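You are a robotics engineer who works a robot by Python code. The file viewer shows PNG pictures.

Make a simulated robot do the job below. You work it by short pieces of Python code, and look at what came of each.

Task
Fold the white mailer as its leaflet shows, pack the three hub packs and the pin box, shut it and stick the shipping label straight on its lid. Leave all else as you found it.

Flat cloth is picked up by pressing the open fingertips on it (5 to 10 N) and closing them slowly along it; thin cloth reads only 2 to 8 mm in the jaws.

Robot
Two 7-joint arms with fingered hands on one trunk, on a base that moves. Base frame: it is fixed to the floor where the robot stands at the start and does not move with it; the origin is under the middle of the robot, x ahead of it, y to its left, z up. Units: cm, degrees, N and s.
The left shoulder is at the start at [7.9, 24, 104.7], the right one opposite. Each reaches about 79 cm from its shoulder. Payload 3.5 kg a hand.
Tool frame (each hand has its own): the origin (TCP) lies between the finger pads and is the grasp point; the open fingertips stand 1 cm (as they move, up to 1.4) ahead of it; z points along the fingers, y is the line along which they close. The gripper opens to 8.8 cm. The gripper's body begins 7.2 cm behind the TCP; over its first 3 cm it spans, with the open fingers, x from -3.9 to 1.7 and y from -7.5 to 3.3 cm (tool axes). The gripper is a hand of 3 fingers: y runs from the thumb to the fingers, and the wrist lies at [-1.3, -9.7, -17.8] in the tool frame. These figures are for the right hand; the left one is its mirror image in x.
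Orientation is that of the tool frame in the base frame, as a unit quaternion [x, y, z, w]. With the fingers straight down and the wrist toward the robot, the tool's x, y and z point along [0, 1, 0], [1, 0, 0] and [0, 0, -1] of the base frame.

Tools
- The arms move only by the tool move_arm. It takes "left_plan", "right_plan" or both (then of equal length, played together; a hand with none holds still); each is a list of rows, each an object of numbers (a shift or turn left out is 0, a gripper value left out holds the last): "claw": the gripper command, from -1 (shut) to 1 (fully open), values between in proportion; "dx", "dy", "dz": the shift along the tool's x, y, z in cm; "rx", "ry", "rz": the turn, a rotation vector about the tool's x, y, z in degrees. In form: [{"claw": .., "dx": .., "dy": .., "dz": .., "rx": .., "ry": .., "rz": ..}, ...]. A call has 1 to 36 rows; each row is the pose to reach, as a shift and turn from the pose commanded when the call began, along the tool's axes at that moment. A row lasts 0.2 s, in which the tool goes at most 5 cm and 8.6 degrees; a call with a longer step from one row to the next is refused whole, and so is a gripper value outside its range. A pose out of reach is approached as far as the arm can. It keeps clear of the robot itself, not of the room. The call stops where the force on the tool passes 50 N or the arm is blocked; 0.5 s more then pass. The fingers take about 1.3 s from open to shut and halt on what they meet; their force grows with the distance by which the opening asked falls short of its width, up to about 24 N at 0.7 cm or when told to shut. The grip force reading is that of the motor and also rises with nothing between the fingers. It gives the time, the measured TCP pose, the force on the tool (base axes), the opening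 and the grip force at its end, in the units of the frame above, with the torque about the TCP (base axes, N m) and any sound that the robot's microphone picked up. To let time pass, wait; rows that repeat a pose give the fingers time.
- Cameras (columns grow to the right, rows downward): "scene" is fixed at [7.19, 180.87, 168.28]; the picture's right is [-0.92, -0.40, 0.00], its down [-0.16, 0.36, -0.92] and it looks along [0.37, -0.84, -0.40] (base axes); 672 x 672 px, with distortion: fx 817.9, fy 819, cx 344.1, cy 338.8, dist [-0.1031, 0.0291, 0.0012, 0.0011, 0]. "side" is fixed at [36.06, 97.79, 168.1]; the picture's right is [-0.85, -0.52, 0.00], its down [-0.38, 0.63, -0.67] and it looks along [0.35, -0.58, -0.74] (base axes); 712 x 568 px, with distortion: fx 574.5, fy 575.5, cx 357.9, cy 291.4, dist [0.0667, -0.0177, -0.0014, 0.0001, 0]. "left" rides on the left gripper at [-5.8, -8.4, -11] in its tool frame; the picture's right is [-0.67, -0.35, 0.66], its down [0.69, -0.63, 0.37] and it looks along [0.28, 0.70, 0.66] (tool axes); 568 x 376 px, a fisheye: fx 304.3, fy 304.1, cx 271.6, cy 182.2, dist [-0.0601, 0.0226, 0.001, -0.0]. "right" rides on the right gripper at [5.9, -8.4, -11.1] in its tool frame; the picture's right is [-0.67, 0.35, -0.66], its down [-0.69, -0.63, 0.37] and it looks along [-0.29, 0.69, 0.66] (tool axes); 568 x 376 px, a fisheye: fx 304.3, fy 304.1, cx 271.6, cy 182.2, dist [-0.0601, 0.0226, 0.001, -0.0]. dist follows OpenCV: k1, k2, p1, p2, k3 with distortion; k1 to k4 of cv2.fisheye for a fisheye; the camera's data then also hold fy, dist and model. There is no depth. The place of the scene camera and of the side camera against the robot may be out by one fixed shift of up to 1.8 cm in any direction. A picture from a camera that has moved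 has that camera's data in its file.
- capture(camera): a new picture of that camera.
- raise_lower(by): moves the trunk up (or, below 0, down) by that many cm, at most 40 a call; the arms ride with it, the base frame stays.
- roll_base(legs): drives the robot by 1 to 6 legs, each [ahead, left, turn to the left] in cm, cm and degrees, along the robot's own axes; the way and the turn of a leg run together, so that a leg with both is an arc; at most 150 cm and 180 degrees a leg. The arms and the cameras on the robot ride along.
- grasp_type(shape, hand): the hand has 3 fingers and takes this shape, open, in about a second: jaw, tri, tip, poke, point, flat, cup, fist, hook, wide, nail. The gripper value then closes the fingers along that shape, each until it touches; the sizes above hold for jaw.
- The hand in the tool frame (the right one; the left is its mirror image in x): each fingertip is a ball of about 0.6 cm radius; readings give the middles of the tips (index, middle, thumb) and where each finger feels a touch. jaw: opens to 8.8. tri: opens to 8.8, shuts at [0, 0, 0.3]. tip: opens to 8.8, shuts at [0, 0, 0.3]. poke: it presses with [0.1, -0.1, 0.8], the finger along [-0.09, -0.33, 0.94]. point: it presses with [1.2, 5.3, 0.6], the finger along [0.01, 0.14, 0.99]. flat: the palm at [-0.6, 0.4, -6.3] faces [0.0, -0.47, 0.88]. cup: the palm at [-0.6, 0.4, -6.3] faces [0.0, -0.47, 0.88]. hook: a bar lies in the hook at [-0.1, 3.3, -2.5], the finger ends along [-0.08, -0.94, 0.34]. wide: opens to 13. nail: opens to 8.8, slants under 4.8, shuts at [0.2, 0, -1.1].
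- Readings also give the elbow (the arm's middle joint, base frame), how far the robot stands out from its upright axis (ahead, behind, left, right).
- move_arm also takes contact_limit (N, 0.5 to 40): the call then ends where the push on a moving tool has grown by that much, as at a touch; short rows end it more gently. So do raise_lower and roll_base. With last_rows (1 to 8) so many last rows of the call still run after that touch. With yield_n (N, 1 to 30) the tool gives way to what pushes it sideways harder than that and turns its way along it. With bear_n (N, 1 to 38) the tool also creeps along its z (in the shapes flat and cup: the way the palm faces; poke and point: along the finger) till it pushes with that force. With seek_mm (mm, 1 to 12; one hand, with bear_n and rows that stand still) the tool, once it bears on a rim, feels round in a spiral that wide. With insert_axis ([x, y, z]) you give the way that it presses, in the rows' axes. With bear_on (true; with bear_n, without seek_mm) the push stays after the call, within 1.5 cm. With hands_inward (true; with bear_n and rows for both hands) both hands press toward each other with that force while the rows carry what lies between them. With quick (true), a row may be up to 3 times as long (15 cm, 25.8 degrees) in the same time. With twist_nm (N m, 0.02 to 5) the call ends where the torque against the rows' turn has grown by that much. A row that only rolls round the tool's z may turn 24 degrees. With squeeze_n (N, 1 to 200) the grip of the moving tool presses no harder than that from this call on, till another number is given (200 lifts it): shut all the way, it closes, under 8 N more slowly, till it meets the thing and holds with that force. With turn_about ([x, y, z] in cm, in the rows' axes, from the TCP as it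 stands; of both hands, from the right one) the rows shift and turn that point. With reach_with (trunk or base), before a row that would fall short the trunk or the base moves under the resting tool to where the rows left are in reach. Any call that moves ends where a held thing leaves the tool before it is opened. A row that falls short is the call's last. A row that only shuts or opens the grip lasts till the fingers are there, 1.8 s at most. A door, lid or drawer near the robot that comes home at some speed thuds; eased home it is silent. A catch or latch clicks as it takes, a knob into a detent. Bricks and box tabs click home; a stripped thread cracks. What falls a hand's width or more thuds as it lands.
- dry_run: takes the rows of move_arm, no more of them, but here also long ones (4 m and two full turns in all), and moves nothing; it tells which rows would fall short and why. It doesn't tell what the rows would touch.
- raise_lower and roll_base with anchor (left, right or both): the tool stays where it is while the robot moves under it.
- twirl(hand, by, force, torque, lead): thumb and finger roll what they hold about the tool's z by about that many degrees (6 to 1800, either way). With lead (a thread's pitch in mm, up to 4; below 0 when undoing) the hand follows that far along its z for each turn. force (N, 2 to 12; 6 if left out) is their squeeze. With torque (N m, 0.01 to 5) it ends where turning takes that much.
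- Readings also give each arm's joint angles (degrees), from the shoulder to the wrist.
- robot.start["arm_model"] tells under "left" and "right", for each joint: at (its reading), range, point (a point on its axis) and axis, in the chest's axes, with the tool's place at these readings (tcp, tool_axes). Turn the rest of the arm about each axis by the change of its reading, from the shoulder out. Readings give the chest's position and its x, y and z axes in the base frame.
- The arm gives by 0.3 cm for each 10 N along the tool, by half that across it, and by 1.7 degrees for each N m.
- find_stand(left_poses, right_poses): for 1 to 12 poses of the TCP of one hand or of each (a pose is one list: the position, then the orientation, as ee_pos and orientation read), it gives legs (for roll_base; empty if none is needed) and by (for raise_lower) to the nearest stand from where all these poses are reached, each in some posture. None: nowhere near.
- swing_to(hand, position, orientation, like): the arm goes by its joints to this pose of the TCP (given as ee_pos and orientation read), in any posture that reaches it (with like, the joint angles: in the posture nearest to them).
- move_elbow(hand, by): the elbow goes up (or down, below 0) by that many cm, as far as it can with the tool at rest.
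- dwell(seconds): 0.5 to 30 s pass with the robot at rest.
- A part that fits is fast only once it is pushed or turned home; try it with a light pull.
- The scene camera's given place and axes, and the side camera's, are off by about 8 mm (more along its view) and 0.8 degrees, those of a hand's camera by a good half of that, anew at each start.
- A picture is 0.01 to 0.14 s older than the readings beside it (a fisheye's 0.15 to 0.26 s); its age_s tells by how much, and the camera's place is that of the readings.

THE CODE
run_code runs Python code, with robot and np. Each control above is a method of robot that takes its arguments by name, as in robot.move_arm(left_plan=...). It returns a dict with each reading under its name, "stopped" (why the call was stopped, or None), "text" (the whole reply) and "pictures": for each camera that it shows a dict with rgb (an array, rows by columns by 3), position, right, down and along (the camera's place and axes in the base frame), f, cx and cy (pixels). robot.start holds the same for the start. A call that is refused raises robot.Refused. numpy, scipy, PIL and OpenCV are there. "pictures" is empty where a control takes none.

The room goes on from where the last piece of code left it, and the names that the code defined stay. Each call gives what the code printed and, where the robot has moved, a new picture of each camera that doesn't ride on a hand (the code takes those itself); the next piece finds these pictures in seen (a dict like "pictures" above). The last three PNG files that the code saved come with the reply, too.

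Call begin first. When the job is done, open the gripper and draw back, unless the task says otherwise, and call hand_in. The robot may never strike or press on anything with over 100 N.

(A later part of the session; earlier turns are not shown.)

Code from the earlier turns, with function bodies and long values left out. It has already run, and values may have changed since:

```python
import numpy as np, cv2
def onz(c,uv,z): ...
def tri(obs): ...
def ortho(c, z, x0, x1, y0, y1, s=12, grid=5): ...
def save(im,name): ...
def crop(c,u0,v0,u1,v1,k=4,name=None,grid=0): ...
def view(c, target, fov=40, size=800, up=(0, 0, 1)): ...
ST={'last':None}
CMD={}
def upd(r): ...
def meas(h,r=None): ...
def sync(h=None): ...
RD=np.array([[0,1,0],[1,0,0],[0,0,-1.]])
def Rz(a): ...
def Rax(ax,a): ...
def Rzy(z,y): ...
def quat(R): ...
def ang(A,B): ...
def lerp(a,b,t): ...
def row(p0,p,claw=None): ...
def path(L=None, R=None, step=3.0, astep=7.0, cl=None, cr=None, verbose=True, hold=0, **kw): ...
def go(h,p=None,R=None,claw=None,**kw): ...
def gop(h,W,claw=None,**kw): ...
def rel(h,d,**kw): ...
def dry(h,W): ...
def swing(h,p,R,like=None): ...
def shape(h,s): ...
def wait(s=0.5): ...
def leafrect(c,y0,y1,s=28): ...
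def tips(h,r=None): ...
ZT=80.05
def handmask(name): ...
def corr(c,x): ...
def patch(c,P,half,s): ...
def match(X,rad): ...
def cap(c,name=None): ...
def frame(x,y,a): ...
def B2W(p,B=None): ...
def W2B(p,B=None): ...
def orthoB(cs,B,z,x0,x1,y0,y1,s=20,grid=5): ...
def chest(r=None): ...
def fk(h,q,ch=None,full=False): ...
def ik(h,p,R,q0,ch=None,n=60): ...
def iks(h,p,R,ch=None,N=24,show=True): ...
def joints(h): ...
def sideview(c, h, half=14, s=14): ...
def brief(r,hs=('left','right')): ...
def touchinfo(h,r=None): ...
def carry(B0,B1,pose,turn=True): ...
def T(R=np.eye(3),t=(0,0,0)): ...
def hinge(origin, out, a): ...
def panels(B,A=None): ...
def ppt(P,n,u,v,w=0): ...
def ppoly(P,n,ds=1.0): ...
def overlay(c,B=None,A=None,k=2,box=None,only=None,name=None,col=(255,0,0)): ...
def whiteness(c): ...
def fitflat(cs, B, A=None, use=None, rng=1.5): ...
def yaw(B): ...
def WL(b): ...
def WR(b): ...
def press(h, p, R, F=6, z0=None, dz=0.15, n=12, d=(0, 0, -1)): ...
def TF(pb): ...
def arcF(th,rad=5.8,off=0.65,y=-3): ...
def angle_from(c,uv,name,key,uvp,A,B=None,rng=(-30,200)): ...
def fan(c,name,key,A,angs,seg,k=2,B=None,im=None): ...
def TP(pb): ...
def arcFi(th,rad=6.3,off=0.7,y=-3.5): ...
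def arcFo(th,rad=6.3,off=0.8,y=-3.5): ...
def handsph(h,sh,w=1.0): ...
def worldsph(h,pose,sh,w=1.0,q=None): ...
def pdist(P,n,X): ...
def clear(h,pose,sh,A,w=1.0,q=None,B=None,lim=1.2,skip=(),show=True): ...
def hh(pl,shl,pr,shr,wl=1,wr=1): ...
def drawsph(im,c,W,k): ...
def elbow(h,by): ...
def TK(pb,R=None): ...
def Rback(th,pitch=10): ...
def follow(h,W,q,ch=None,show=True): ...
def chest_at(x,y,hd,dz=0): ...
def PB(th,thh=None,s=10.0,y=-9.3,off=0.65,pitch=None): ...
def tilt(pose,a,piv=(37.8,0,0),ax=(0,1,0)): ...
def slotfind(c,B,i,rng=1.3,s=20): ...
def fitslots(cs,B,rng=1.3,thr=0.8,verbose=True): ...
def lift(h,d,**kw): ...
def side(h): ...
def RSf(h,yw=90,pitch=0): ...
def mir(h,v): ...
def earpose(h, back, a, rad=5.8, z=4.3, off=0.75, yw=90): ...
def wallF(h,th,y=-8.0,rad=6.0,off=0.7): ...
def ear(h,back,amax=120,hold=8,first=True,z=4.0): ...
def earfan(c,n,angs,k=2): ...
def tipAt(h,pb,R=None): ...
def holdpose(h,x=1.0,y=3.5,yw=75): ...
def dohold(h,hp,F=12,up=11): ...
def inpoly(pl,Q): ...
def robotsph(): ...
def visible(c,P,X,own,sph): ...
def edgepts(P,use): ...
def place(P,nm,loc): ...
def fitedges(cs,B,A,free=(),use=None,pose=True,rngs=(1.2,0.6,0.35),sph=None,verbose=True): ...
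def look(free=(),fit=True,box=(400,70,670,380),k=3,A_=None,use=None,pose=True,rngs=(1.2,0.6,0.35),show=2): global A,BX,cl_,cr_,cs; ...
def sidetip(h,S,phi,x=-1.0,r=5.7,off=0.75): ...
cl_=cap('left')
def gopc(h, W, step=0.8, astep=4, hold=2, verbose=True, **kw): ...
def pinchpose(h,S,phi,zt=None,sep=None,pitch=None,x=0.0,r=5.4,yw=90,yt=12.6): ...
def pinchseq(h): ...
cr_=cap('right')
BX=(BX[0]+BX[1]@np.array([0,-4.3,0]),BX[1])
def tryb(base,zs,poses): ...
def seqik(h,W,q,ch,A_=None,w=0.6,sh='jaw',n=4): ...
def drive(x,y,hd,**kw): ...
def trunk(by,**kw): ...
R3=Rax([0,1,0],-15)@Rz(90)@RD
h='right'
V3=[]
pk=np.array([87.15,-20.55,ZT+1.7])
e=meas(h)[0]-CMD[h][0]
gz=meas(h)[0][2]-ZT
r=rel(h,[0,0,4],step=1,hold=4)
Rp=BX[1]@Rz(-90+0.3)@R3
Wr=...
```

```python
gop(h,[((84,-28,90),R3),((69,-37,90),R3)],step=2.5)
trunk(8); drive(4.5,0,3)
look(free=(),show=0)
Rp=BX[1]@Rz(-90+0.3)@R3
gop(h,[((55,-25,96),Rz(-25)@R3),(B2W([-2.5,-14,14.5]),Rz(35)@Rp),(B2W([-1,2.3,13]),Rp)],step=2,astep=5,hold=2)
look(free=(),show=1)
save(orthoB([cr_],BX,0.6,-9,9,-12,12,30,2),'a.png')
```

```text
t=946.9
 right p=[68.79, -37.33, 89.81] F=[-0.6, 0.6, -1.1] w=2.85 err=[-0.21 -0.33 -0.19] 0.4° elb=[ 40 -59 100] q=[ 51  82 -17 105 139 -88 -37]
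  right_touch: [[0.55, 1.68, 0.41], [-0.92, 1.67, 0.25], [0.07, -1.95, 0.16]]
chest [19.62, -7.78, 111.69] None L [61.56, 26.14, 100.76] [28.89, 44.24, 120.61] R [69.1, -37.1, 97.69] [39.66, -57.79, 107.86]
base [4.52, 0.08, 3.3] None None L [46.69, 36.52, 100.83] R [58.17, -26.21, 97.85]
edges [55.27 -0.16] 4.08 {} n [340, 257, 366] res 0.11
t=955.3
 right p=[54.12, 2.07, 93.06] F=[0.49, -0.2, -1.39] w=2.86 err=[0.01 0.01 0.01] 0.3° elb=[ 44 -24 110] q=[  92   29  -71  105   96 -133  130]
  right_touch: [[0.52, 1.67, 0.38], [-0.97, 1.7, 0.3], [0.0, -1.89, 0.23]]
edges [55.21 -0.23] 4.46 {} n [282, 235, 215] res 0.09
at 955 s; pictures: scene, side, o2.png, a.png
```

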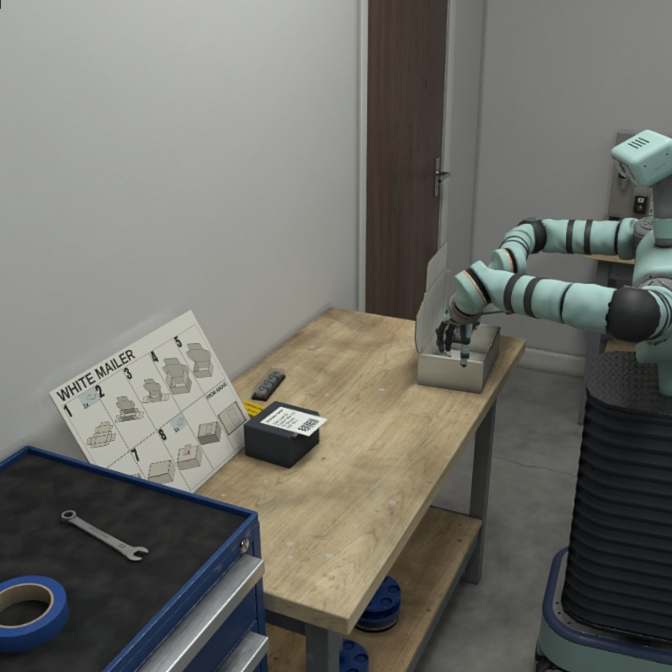

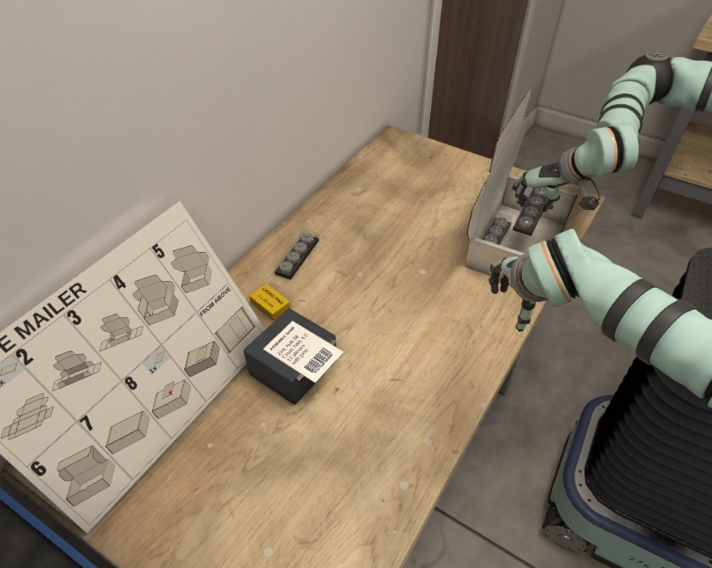

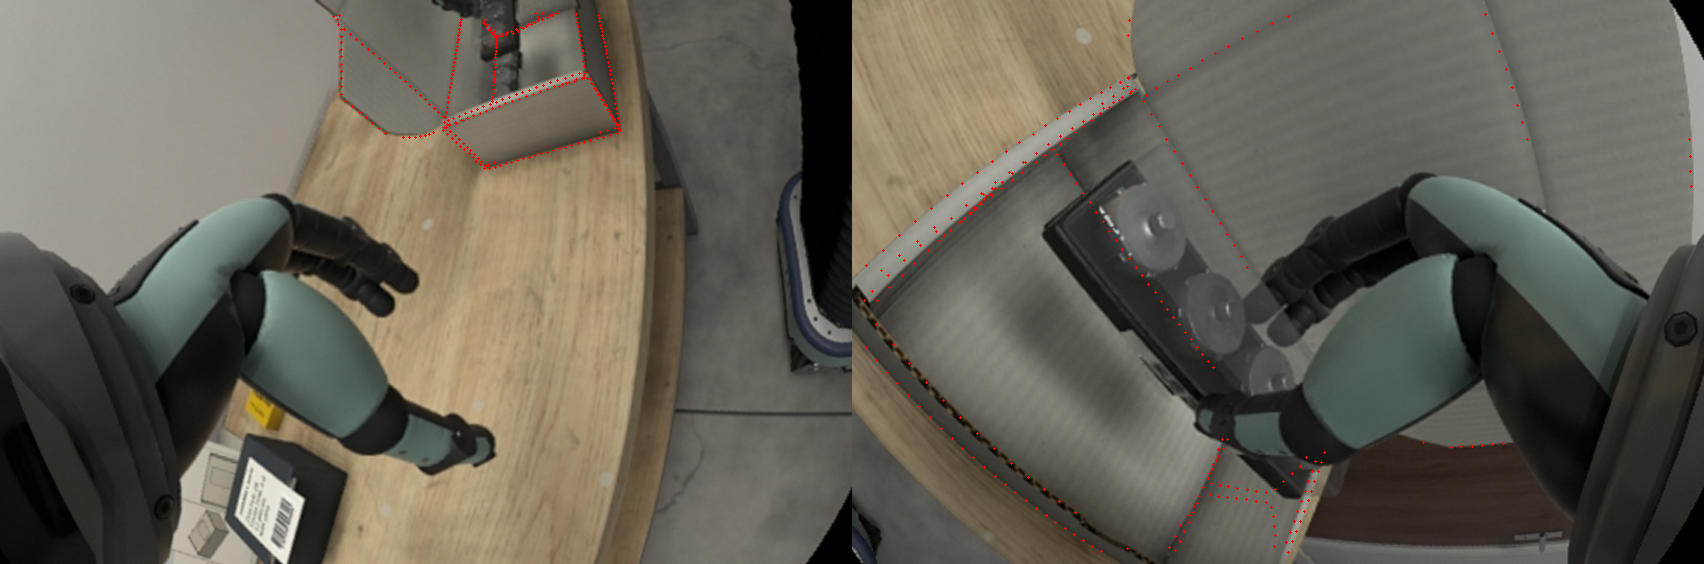

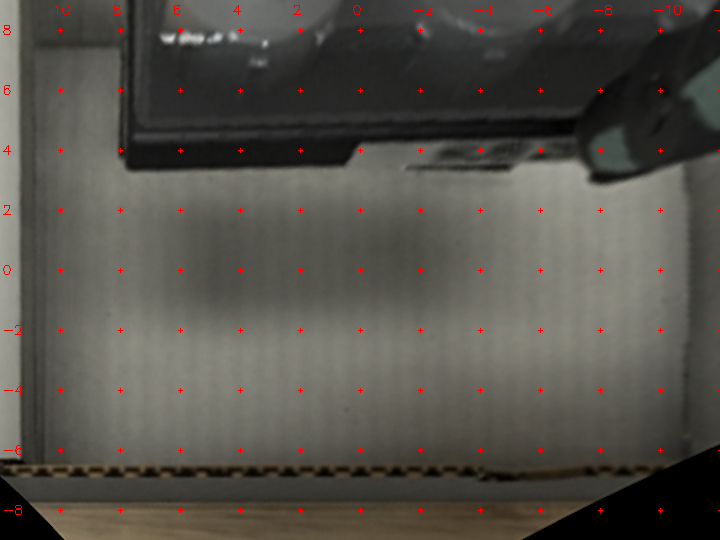

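```python
Rp=BX[1]@Rz(-90+0.3)@R3
go(h,B2W([-0.8,2.1,4.6]),Rp,step=1.5,hold=3,contact_limit=4); print(W2B(tips(h)).round(2).tolist())
r=go(h,B2W([-0.8,2.1,1.5]),Rp,step=0.4,contact_limit=2.5); print(W2B(meas(h)[0]))
r=go(h,claw=0.0,hold=5,squeeze_n=200); print(r.get('heard'))
lift(h,[0,0,4],step=1.0); go(h,B2W([-1,2.1,12]),Rp,verbose=False)
Rq=RSf(h,96)
Wp=[(B2W([-2,1,12.5]),RSf(h,45)),(B2W([-4.3,2.1,12]),Rq),(B2W([-4.3,2.1,1.8]),Rq),(B2W([-1.1,2.1,1.8]),Rq)]
seqik(h,[CMD[h]]+Wp,joints(h),chest(),w=0.8)
look(free=(),show=0)
save(orthoB([cr_],BX,0.6,-9,9,-12,12,30,2),'a.png')
```

```text
t=959.4
 right p=[54.03, 1.94, 84.92] F=[-0.34, 0.22, -1.63] w=2.74 err=[-0.22  0.13  0.27] 0.2° elb=[ 43 -25 104] q=[  81   26  -74  102   80 -126  126]
  right_touch: [[0.4, 1.64, 0.36], [-0.94, 1.67, 0.3], [0.03, -1.95, 0.3]]
[[0.88, 2.56, 4.36], [1.0, 1.34, 4.9], [-3.3, 2.1, 4.58]]
STOPPED: stopped in row 8 (right hand): the force on the tool changed by as much as was asked; the commanded pose now lies on the row's line, as far along as the tool got
t=961.7 STOP=stopped in row 8 (right hand): the force on the tool changed by as much as was asked; the commanded pose now lies on the row's line, as far along as the tool got
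 right p=[54.35, 1.93, 82.03] F=[-0.4, -0.2, 0.6] w=2.75 err=[0. 0. 0.] 0.0° elb=[ 43 -24 102] q=[  79   25  -76   99   74 -121  123]
  right_touch: [[0.37, 1.57, 0.39], [-0.92, 1.73, 0.22], [-0.1, -1.93, 0.34]]
[-0.6937888   2.21642542  1.98      ]
t=963.9
 right p=[54.35, 1.93, 82.04] F=[-0.43, -0.2, 0.0] w=4.42 err=[0.   0.   0.01] 0.0° elb=[ 43 -24 102] q=[  79   25  -76   99   74 -122  123]
  right_touch: [None, [-0.88, 4.59, -0.58], None]
None
[54.1  1.8 92. ] [  99.   31.  -81.  104.   94. -118.  128.] e 0.0 mg 40 elb [ 44. -24. 114.] hand 2.2 D arm 13.5 U
[53.1  0.6 92.5] [ 83.  50. -66. 113.  83. -73.  59.] e 0.0 mg 31 elb [ 42. -36. 110.] hand 4.1 D arm 10.8 U
[50.8  1.5 92. ] [ 77.  44. -57.  99. 120. -79. -10.] e 0.0 mg 44 elb [ 42. -34. 106.] hand 3.8 F arm 4.8 U
[50.8  1.5 81.8] [ 63.  36. -54.  93. 108. -78. -18.] e 0.0 mg 51 elb [ 39. -33.  98.] hand 0.7 B arm 5.0 D
[54.   1.8 81.8] [ 63.  31. -49.  84. 109. -83. -22.] e 0.0 mg 54 elb [ 40. -30.  97.] hand 0.7 B arm 1.8 D
edges [55.19 -0.06] 4.31 {} n [279, 234, 199] res 0.11
at 966 s; pictures: scene, side, a.png
```

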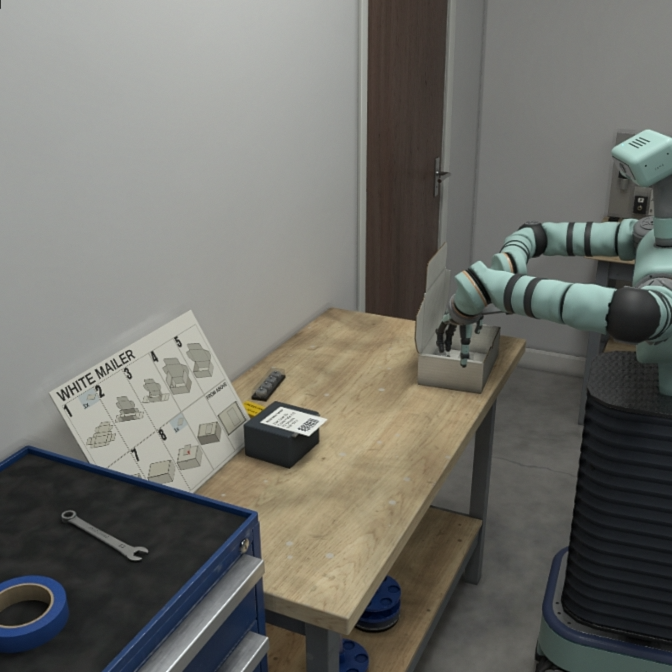

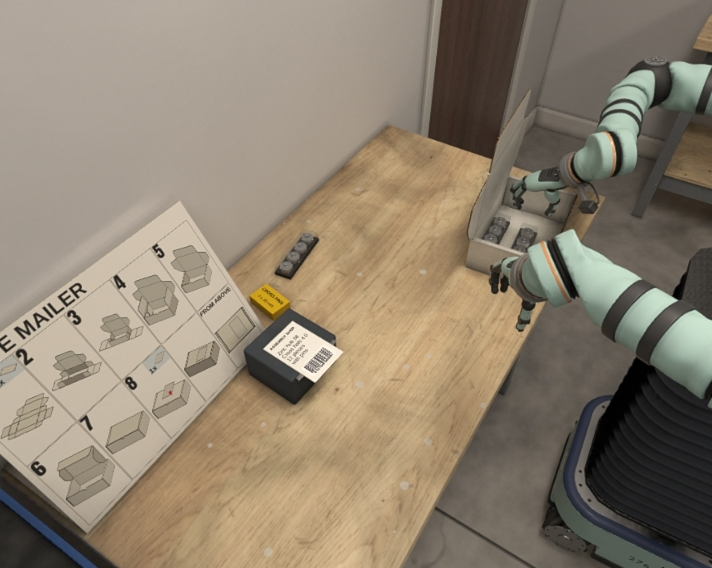

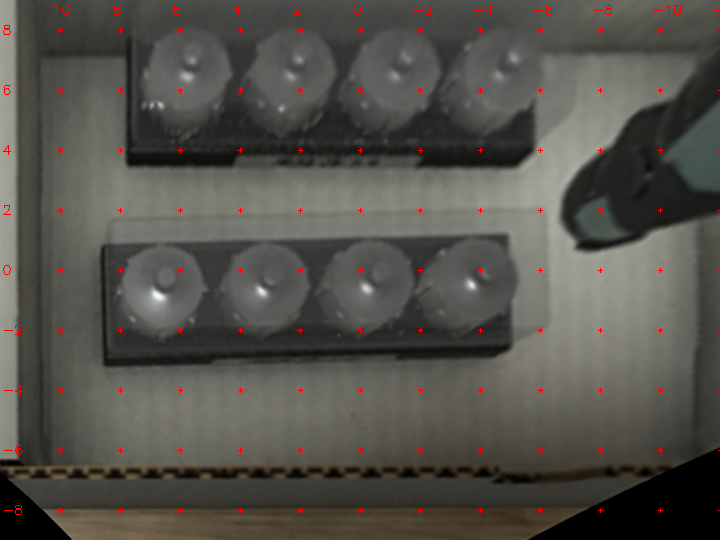

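```python
Rq=BX[1]@Rax([0,1,0],-5)@Rz(96)@RD
gop(h,[(B2W([-2,1,12.5]),RSf(h,45)),(B2W([-4.7,1.9,12]),Rq)],claw=0.6,verbose=False,hold=1)
go(h,B2W([-4.7,1.9,1.85]),Rq,step=1.5,contact_limit=3,hold=1); print(W2B(tips(h)).round(2).tolist())
go(h,B2W([-1.2,1.9,1.85]),Rq,step=0.4,contact_limit=3.5,hold=2); print(W2B(tips(h)).round(2).tolist())
go(h,B2W([-2.8,1.9,2.0]),Rq,verbose=False); go(h,B2W([-3,0,12]),Rq,hold=2,verbose=False)
look(free=(),show=0)
save(orthoB([cr_],BX,0.6,-9,9,-12,12,30,2),'a.png')
gop(h,[(B2W([-4,-15,17]),RSf(h,75)),((46,-36,101),Rz(55)@RD)])
```

```text
t=974.4
 right p=[50.29, 1.35, 81.85] F=[-0.2, -0.1, -0.3] w=7.3 err=[-0.08 -0.13 -0.05] 0.4° elb=[ 37 -33  95] q=[ 56  34 -46 100  99 -84 -14]
[[-5.73, 5.79, 1.33], [-4.27, 6.02, 1.45], [-4.36, -2.38, 1.55]]
t=977.1
 right p=[53.72, 1.59, 81.9] F=[0.06, 0.02, 0.18] w=7.02 err=[-0.14 -0.16  0.  ] 0.4° elb=[ 38 -31  96] q=[ 59  31 -45  90 102 -84 -20]
[[-2.16, 5.51, 1.33], [-0.76, 5.83, 1.49], [-0.91, -2.07, 1.55]]
STOPPED: stopped in row 1 (right hand): the held thing left the tool; the commanded pose is now the measured one
edges [ 5.523e+01 -3.000e-02] 4.29 {} n [312, 255, 160] res 0.09
t=983.2
 right p=[46.06, -36.04, 101.08] F=[0.2, 0.3, -0.4] w=7.02 err=[ 0.06 -0.04  0.08] 0.2° elb=[ 15 -54 111] q=[ -7  89  33 114 139 -86  -5]
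at 983 s; pictures: scene, side, a.png
```

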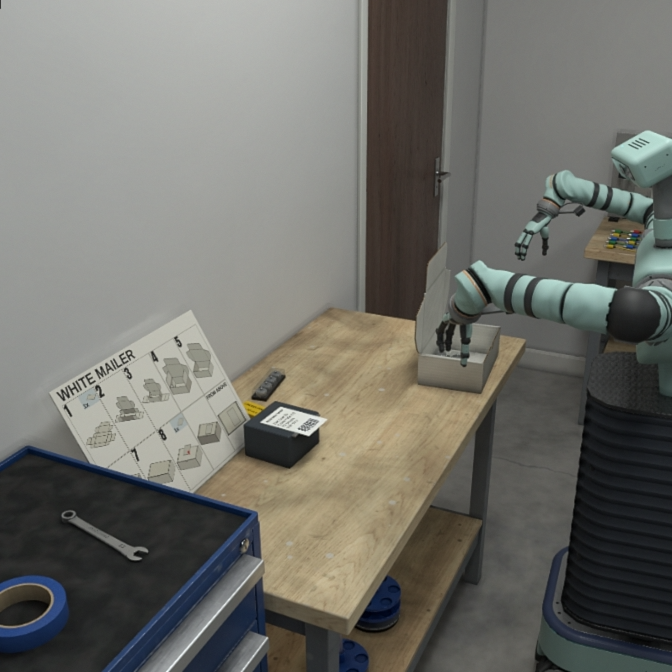

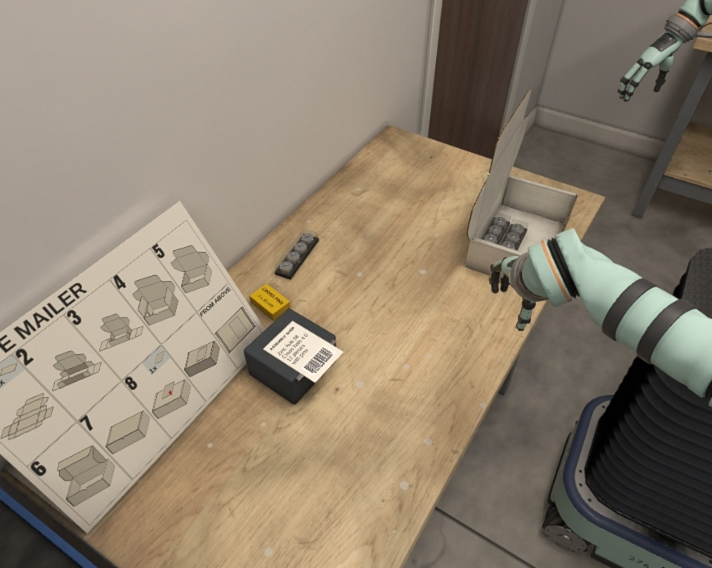

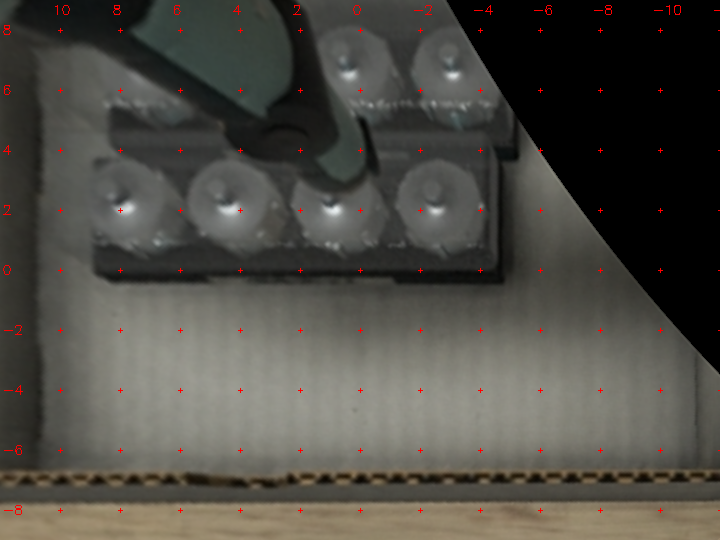

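```python
drive(17,7,0); trunk(-9)
h='left'; R2=Rz(8)@Rax([0,1,0],-8)@RD
seqik(h,[CMD[h],((76,36,97),Rz(-20)@Rax([0,1,0],-5)@RD),((86,33,93),R2),((93.7,29,88),R2),((93.7,29,81.7),R2)],joints(h),chest())
cL=cap('left','a.png')
```

```text
base [16.84, 7.0, -0.1] None None L [61.52, 40.9, 100.92] R [56.46, -31.38, 100.98]
chest [23.55, 6.82, 101.34] None L [61.34, 41.0, 91.94] [28.37, 56.57, 116.01] R [56.4, -31.39, 92.23] [25.86, -47.56, 98.98]
[61.3 41.  91.9] [ 72. 122. -54. 122. 148. -56. -20.] e 0.0 mg 16 elb [ 29.  58. 114.] hand 19.1 WL arm 23.4 SL
[76. 36. 97.] [ 84.  90. -44. 106. 109. -76.  44.] e 0.0 mg 38 elb [ 43.  57. 106.] hand 16.0 WL arm 23.0 WL
[86. 33. 93.] [ 94.  69. -57.  92.  83. -87.  81.] e 0.0 mg 52 elb [ 52.  50. 104.] hand 14.9 WL arm 17.1 WL
[93.7 29.  88. ] [ 95.  51. -58.  68.  73. -78.  71.] e 0.0 mg 66 elb [ 57.  43. 101.] hand 18.5 WL arm 15.1 WL
[93.7 29.  81.7] [ 88.  48. -57.  67.  65. -73.  72.] e 0.0 mg 65 elb [57. 43. 97.] hand 18.0 WL arm 14.8 WL
at 987 s; pictures: scene, side, a.png
```

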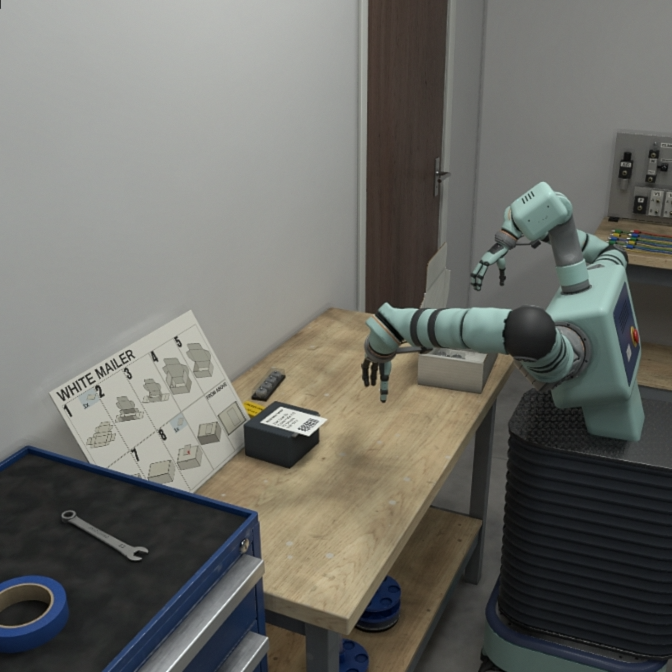

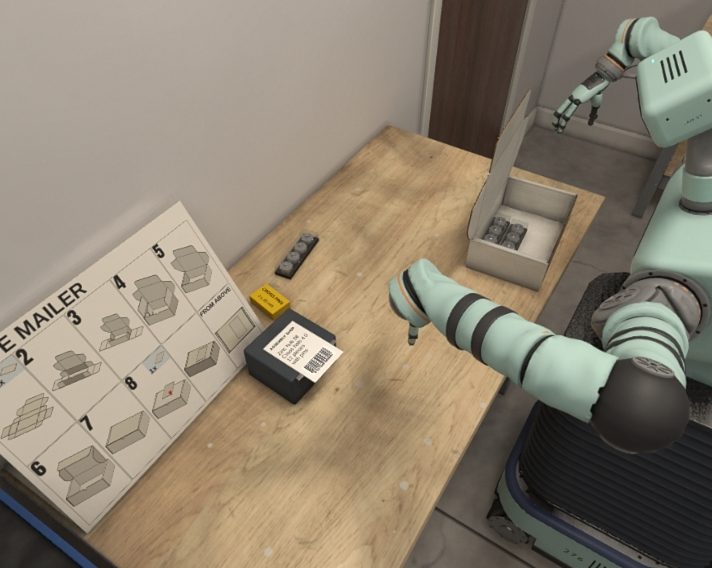

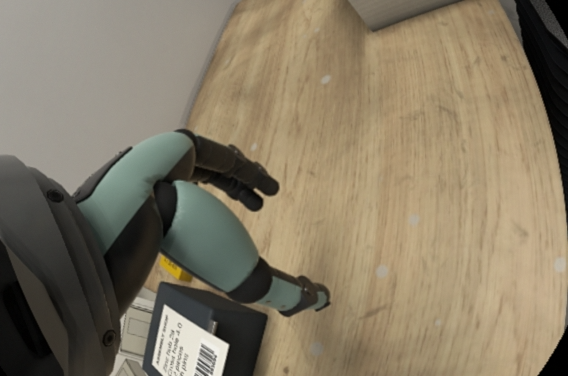

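```python
VL=[]
for p,R in [((62,50,95),Rz(-20)@RD),((63,63,95),Rz(-25)@RD),((74,62,99),Rz(-40)@RD),((79,50,98),Rz(-15)@RD),((86,42,96),Rz(-10)@RD),((88,35,91),R2)]:
    r=go(h,p,R,hold=3,claw=1); VL.append(cap(h))
    if r['stopped']: break
save(np.vstack([np.hstack([c['rgb'] for c in VL[:3]]),np.hstack([c['rgb'] for c in VL[3:]])]),'a.png')
save(np.hstack([ortho(c,ZT+0.3,82,100,20,50,20,2) for c in VL[3:]]),'b.png')
```

```text
t=989.0
 left p=[62.21, 50.01, 94.94] F=[0.01, 0.39, -0.24] w=8.2 err=[ 0.21  0.01 -0.06] 0.4° elb=[ 25  56 117] q=[ 68 133 -54 116 146 -51  -6]
t=990.7
 left p=[62.99, 62.92, 94.8] F=[0.06, 0.42, -0.17] w=8.2 err=[-0.01 -0.08 -0.2 ] 0.3° elb=[ 28  58 113] q=[ 74 125 -67  86 163 -70 -30]
t=992.6
 left p=[74.05, 62.01, 98.95] F=[0.34, 0.25, 0.27] w=8.2 err=[ 0.05  0.01 -0.05] 0.3° elb=[ 43  57 108] q=[  90   92  -51   47  154 -108  -21]
t=994.3
 left p=[79.16, 50.01, 97.76] F=[0.5, 0.08, -0.03] w=8.2 err=[ 0.16  0.01 -0.24] 0.5° elb=[ 42  57 108] q=[ 92  94 -57  81 124 -79  20]
t=996.4
 left p=[86.11, 42.21, 96.09] F=[0.02, 0.1, 0.33] w=8.2 err=[0.11 0.21 0.09] 0.6° elb=[ 50  52 107] q=[ 99  77 -60  74 111 -80  35]
t=997.6
 left p=[88.26, 34.88, 91.37] F=[0.16, -0.41, -0.32] w=8.2 err=[ 0.26 -0.12  0.37] 0.6° elb=[ 52  50 106] q=[100  71 -70  88  84 -76  76]
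at 998 s; pictures: scene, side, a.png, b.png
```

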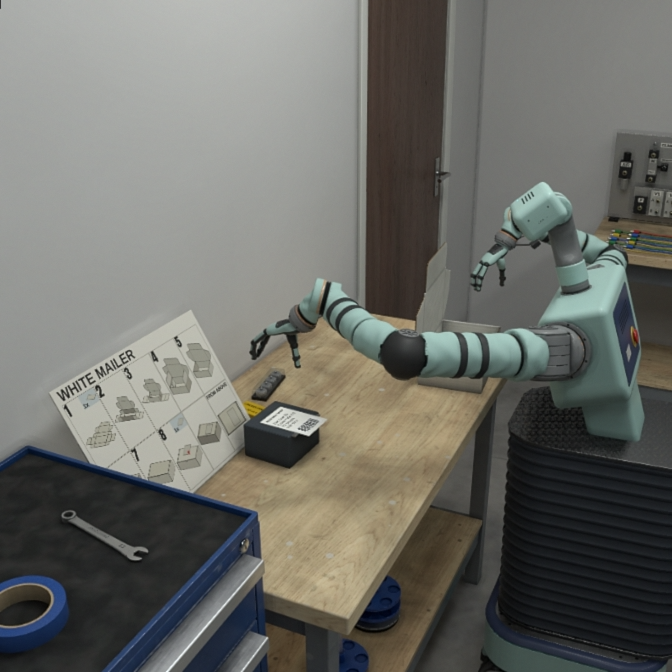

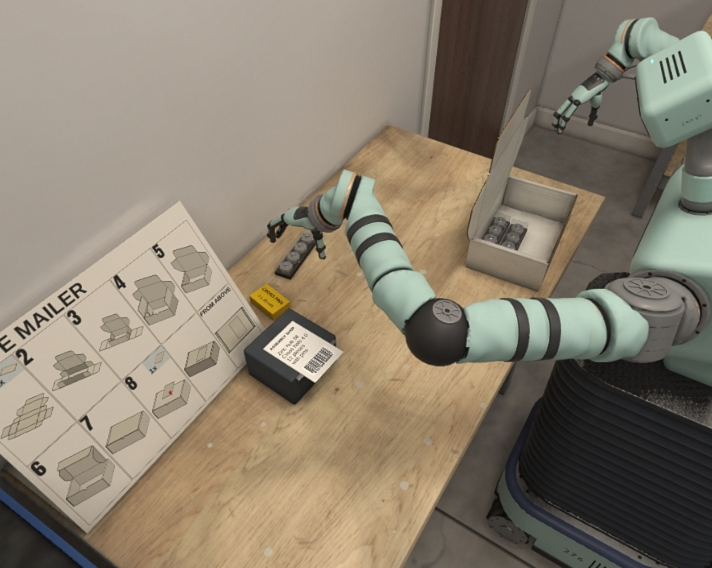

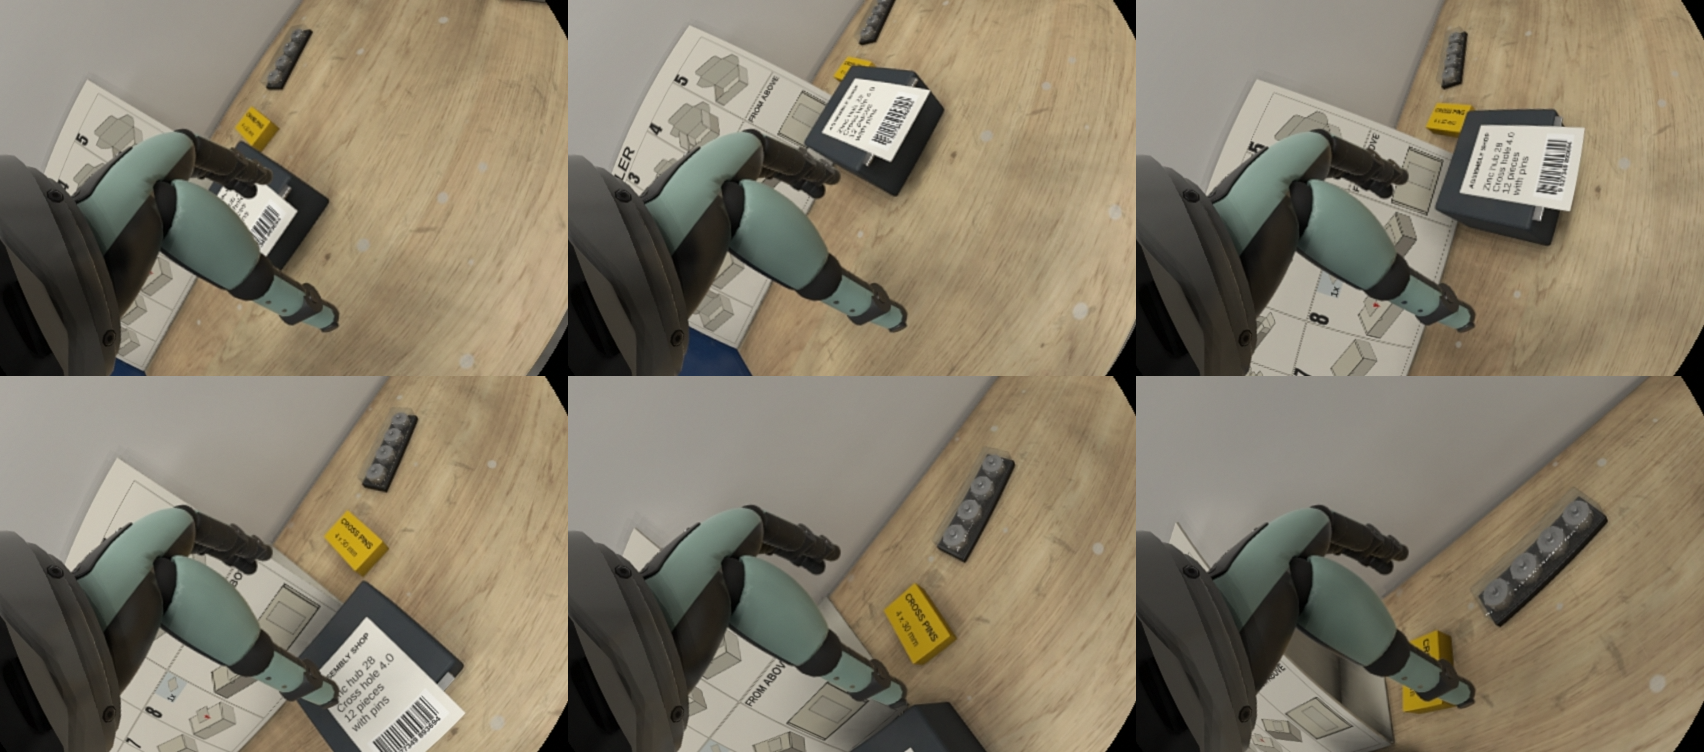

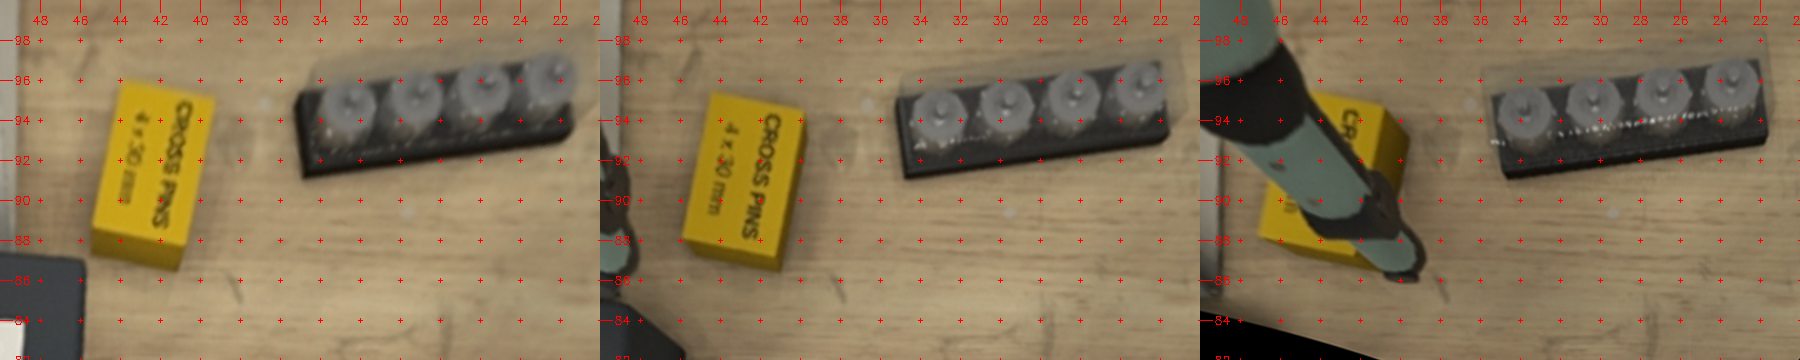

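```python
R2=Rz(8)@Rax([0,1,0],-5)@RD
pk=np.array([93.68,28.47,ZT+1.65])
go(h,pk+[0,0,7],R2,claw=0.45,verbose=False)
go(h,pk+[0,0,3],R2,hold=3); e=meas(h)[0]-CMD[h][0]
go(h,pk-[e[0],e[1],e[2]*0.5],R2,step=1,contact_limit=5,hold=1)
r=go(h,claw=-1,hold=5,squeeze_n=16); print(r['left_finger_force']); gz=meas(h)[0][2]-ZT; print(gz)
r=rel(h,[0,0,4],step=1,hold=4)
cap(h,'a.png');
```

```text
t=999.8
 left p=[93.55, 28.71, 84.85] F=[0.01, 0.04, -0.13] w=6.26 err=[-0.13  0.24  0.15] 0.4° elb=[ 57  43 102] q=[ 99  52 -71  67  79 -72  73]
t=1001.5
 left p=[93.9, 28.18, 81.79] F=[0.4, 0.0, -0.2] w=6.26 err=[ 0.09 -0.05  0.17] 0.4° elb=[ 57  43 100] q=[ 96  50 -72  66  76 -69  74]
t=1004.2
 left p=[93.89, 28.19, 81.8] F=[0.21, 0.16, -0.01] w=2.96 err=[ 0.08 -0.04  0.17] 0.4° elb=[ 57  43 100] q=[ 96  50 -72  66  76 -69  74]
  left_touch: [[-0.49, 1.77, 0.3], [0.92, 1.68, 0.21], [0.04, -1.92, 0.24]]
15.7
1.75
t=1005.9
 left p=[93.94, 28.16, 85.52] F=[-0.04, 0.18, -1.37] w=2.89 err=[ 0.13 -0.07 -0.11] 0.4° elb=[ 58  43 103] q=[100  52 -72  66  80 -72  73]
  left_touch: [[-0.52, 1.73, 0.26], [0.92, 1.76, 0.41], [0.18, -1.95, 0.29]]
at 1006 s; pictures: scene, side, a.png
```

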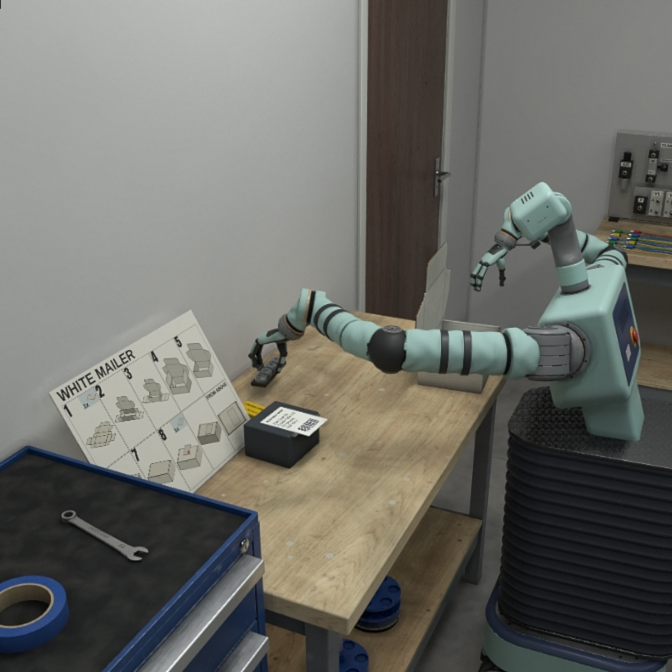

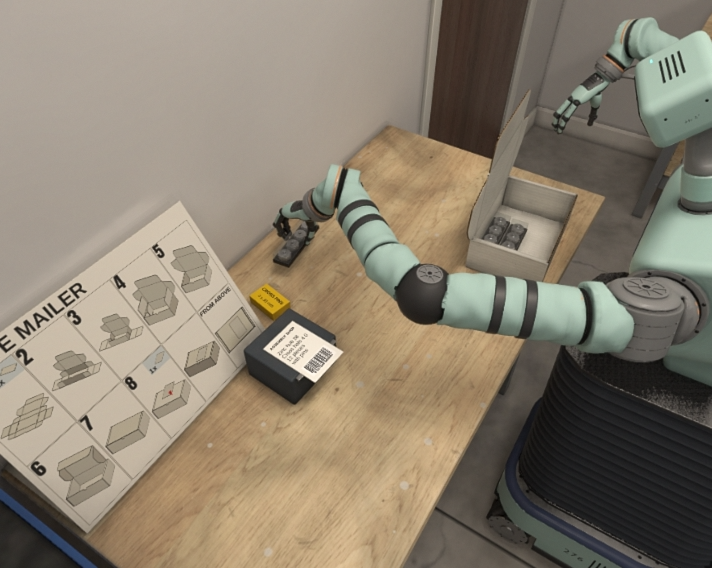

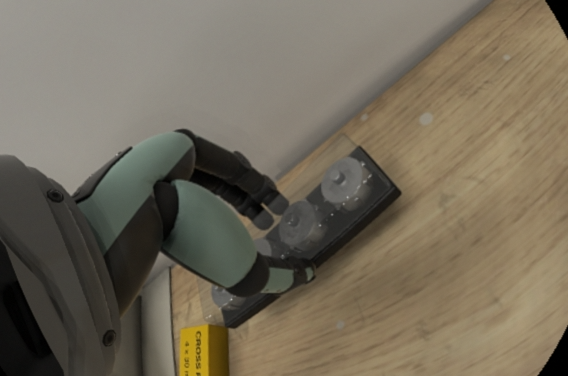

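```python
Rc=lambda yw:Rz(yw)@Rax([0,1,0],-5)@RD
gop(h,[((91,29,92),R2),((80,34,94),Rc(-10)),((68,39,94),Rc(-35))],step=2.5,astep=5)
trunk(9); drive(4.5,0,3)
look(free=(),show=0)
Rp=Rc(yaw(BX))
gop(h,[((52,28,98),Rc(-35)),(B2W([-2.5,15,15]),Rc(-20)),(B2W([0,1.8,14]),Rp)],step=2,astep=5,hold=2)
go(h,B2W([1.6,1.7,7]),Rp,step=1.5,hold=3,contact_limit=4); print(W2B(tips(h)).round(2).tolist())
look(fit=False,show=1)
```

```text
t=1009.3
 left p=[68.09, 38.89, 93.87] F=[0.3, 0.6, -1.3] w=2.89 err=[ 0.09 -0.11 -0.13] 0.2° elb=[ 33  59 111] q=[ 86 112 -60 119 128 -54   8]
  left_touch: [[-0.55, 1.75, 0.24], [0.92, 1.69, 0.25], [-0.03, -1.91, 0.31]]
chest [19.91, 6.87, 111.08] None L [68.25, 39.14, 102.87] [33.36, 59.16, 116.84] R [56.71, -31.3, 100.96] [24.79, -47.34, 111.47]
base [4.87, -0.07, 3.0] None None L [54.32, 34.76, 103.06] R [46.59, -36.19, 100.94]
edges [55.22 -0.28] 4.37 {} n [199, 266, 287] res 0.10
t=1017.7
 left p=[55.09, 1.54, 94.27] F=[0.05, -0.27, -1.61] w=2.78 err=[0.01 0.02 0.22] 0.4° elb=[ 42  31 110] q=[  92   35  -71  112   85 -118  134]
  left_touch: [[-0.52, 1.73, 0.27], [0.88, 1.73, 0.34], [0.01, -1.9, 0.23]]
t=1021.3
 left p=[56.56, 1.52, 86.94] F=[0.05, 0.05, -1.67] w=2.78 err=[-0.12 -0.02 -0.11] 0.4° elb=[ 41  31 106] q=[  84   31  -74  106   71 -110  128]
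  left_touch: [[-0.49, 1.63, 0.27], [0.92, 1.71, 0.25], [-0.04, -1.87, 0.26]]
[[3.42, 1.3, 6.75], [3.58, 2.57, 6.83], [-0.77, 1.72, 6.31]]
at 1021 s; pictures: scene, side, o2.png
```

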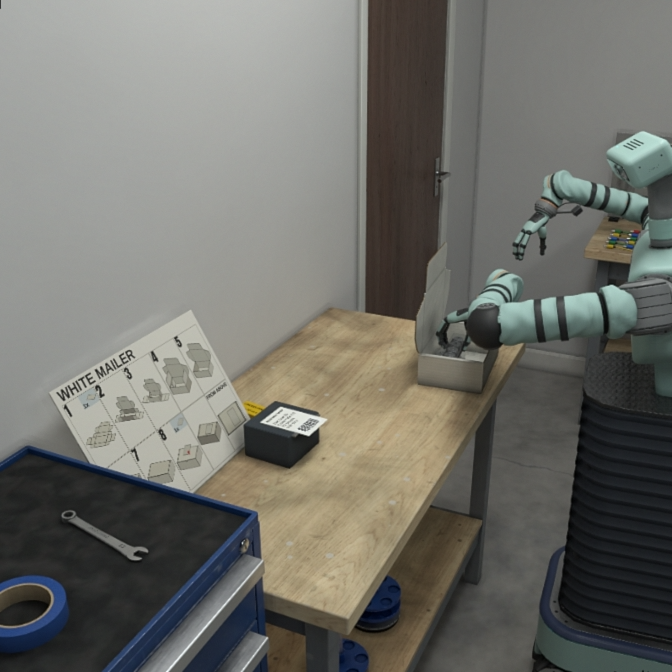

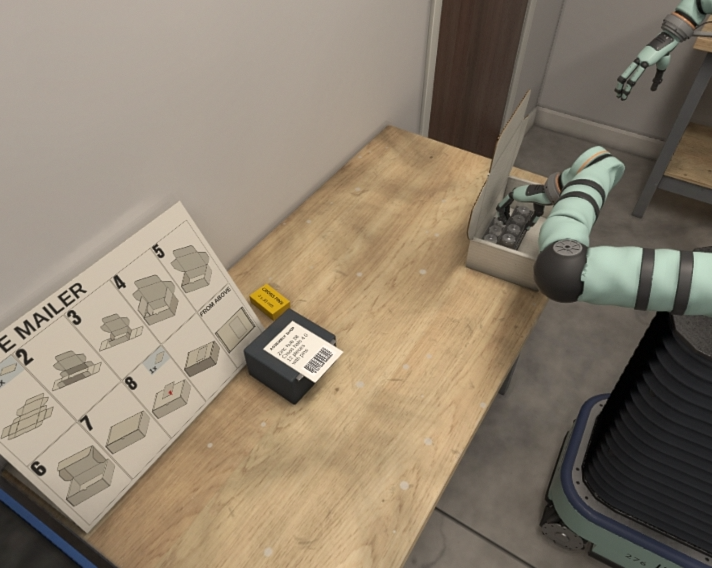

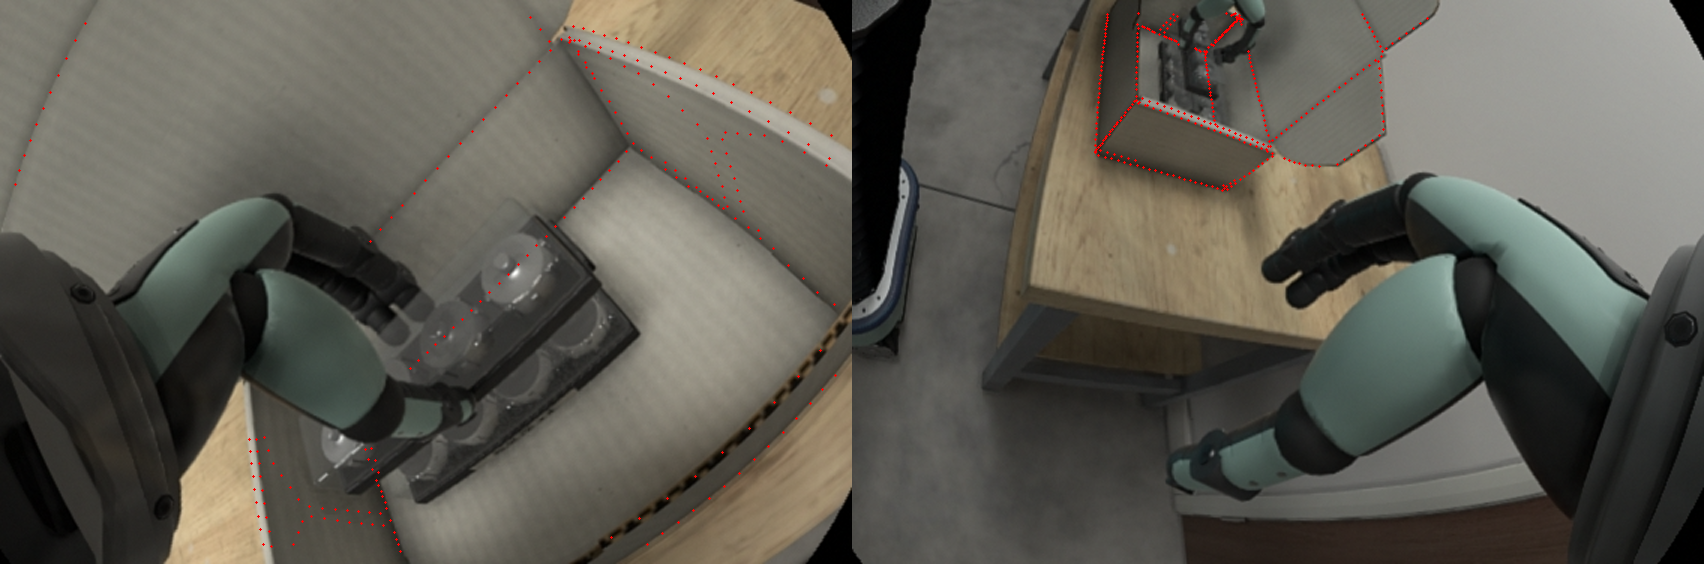

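```python
go(h,B2W([2.2,1.6,5.8]),Rp,step=0.6,verbose=False)
r=go(h,B2W([2.2,1.6,3.8]),Rp,step=0.3,contact_limit=2.5); print(W2B(meas(h)[0]))
r=go(h,claw=0.0,hold=5,squeeze_n=200); print(r.get('heard'))
lift(h,[0,0,3.5],step=1.0); go(h,B2W([-1,5,14]),Rp,hold=2,verbose=False)
look(free=(),show=0)
save(np.hstack([orthoB([cl_],BX,0.6,-9,9,-12,12,30,2),orthoB([cl_],BX,3,-9,9,-12,12,30,2)]),'a.png')
```

```text
STOPPED: stopped in row 6 (left hand): the force on the tool changed by as much as was asked; the commanded pose now lies on the row's line, as far along as the tool got
t=1024.0 STOP=stopped in row 6 (left hand): the force on the tool changed by as much as was asked; the commanded pose now lies on the row's line, as far along as the tool got
 left p=[57.19, 1.44, 84.68] F=[0.3, 0.4, 0.1] w=2.78 err=[0. 0. 0.] 0.0° elb=[ 41  30 104] q=[  82   30  -76  103   66 -106  126]
  left_touch: [[-0.59, 1.67, 0.29], [0.87, 1.75, 0.28], [-0.01, -1.9, 0.29]]
[2.09838416 1.56199693 4.63      ]
t=1026.1
 left p=[57.12, 1.55, 84.64] F=[-0.2, 0.05, 0.22] w=4.39 err=[-0.07  0.11 -0.04] 0.1° elb=[ 41  30 104] q=[  82   30  -76  104   66 -106  126]
None
edges [55.33 -0.23] 4.28 {} n [264, 237, 273] res 0.12
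at 1029 s; pictures: scene, side, a.png
```

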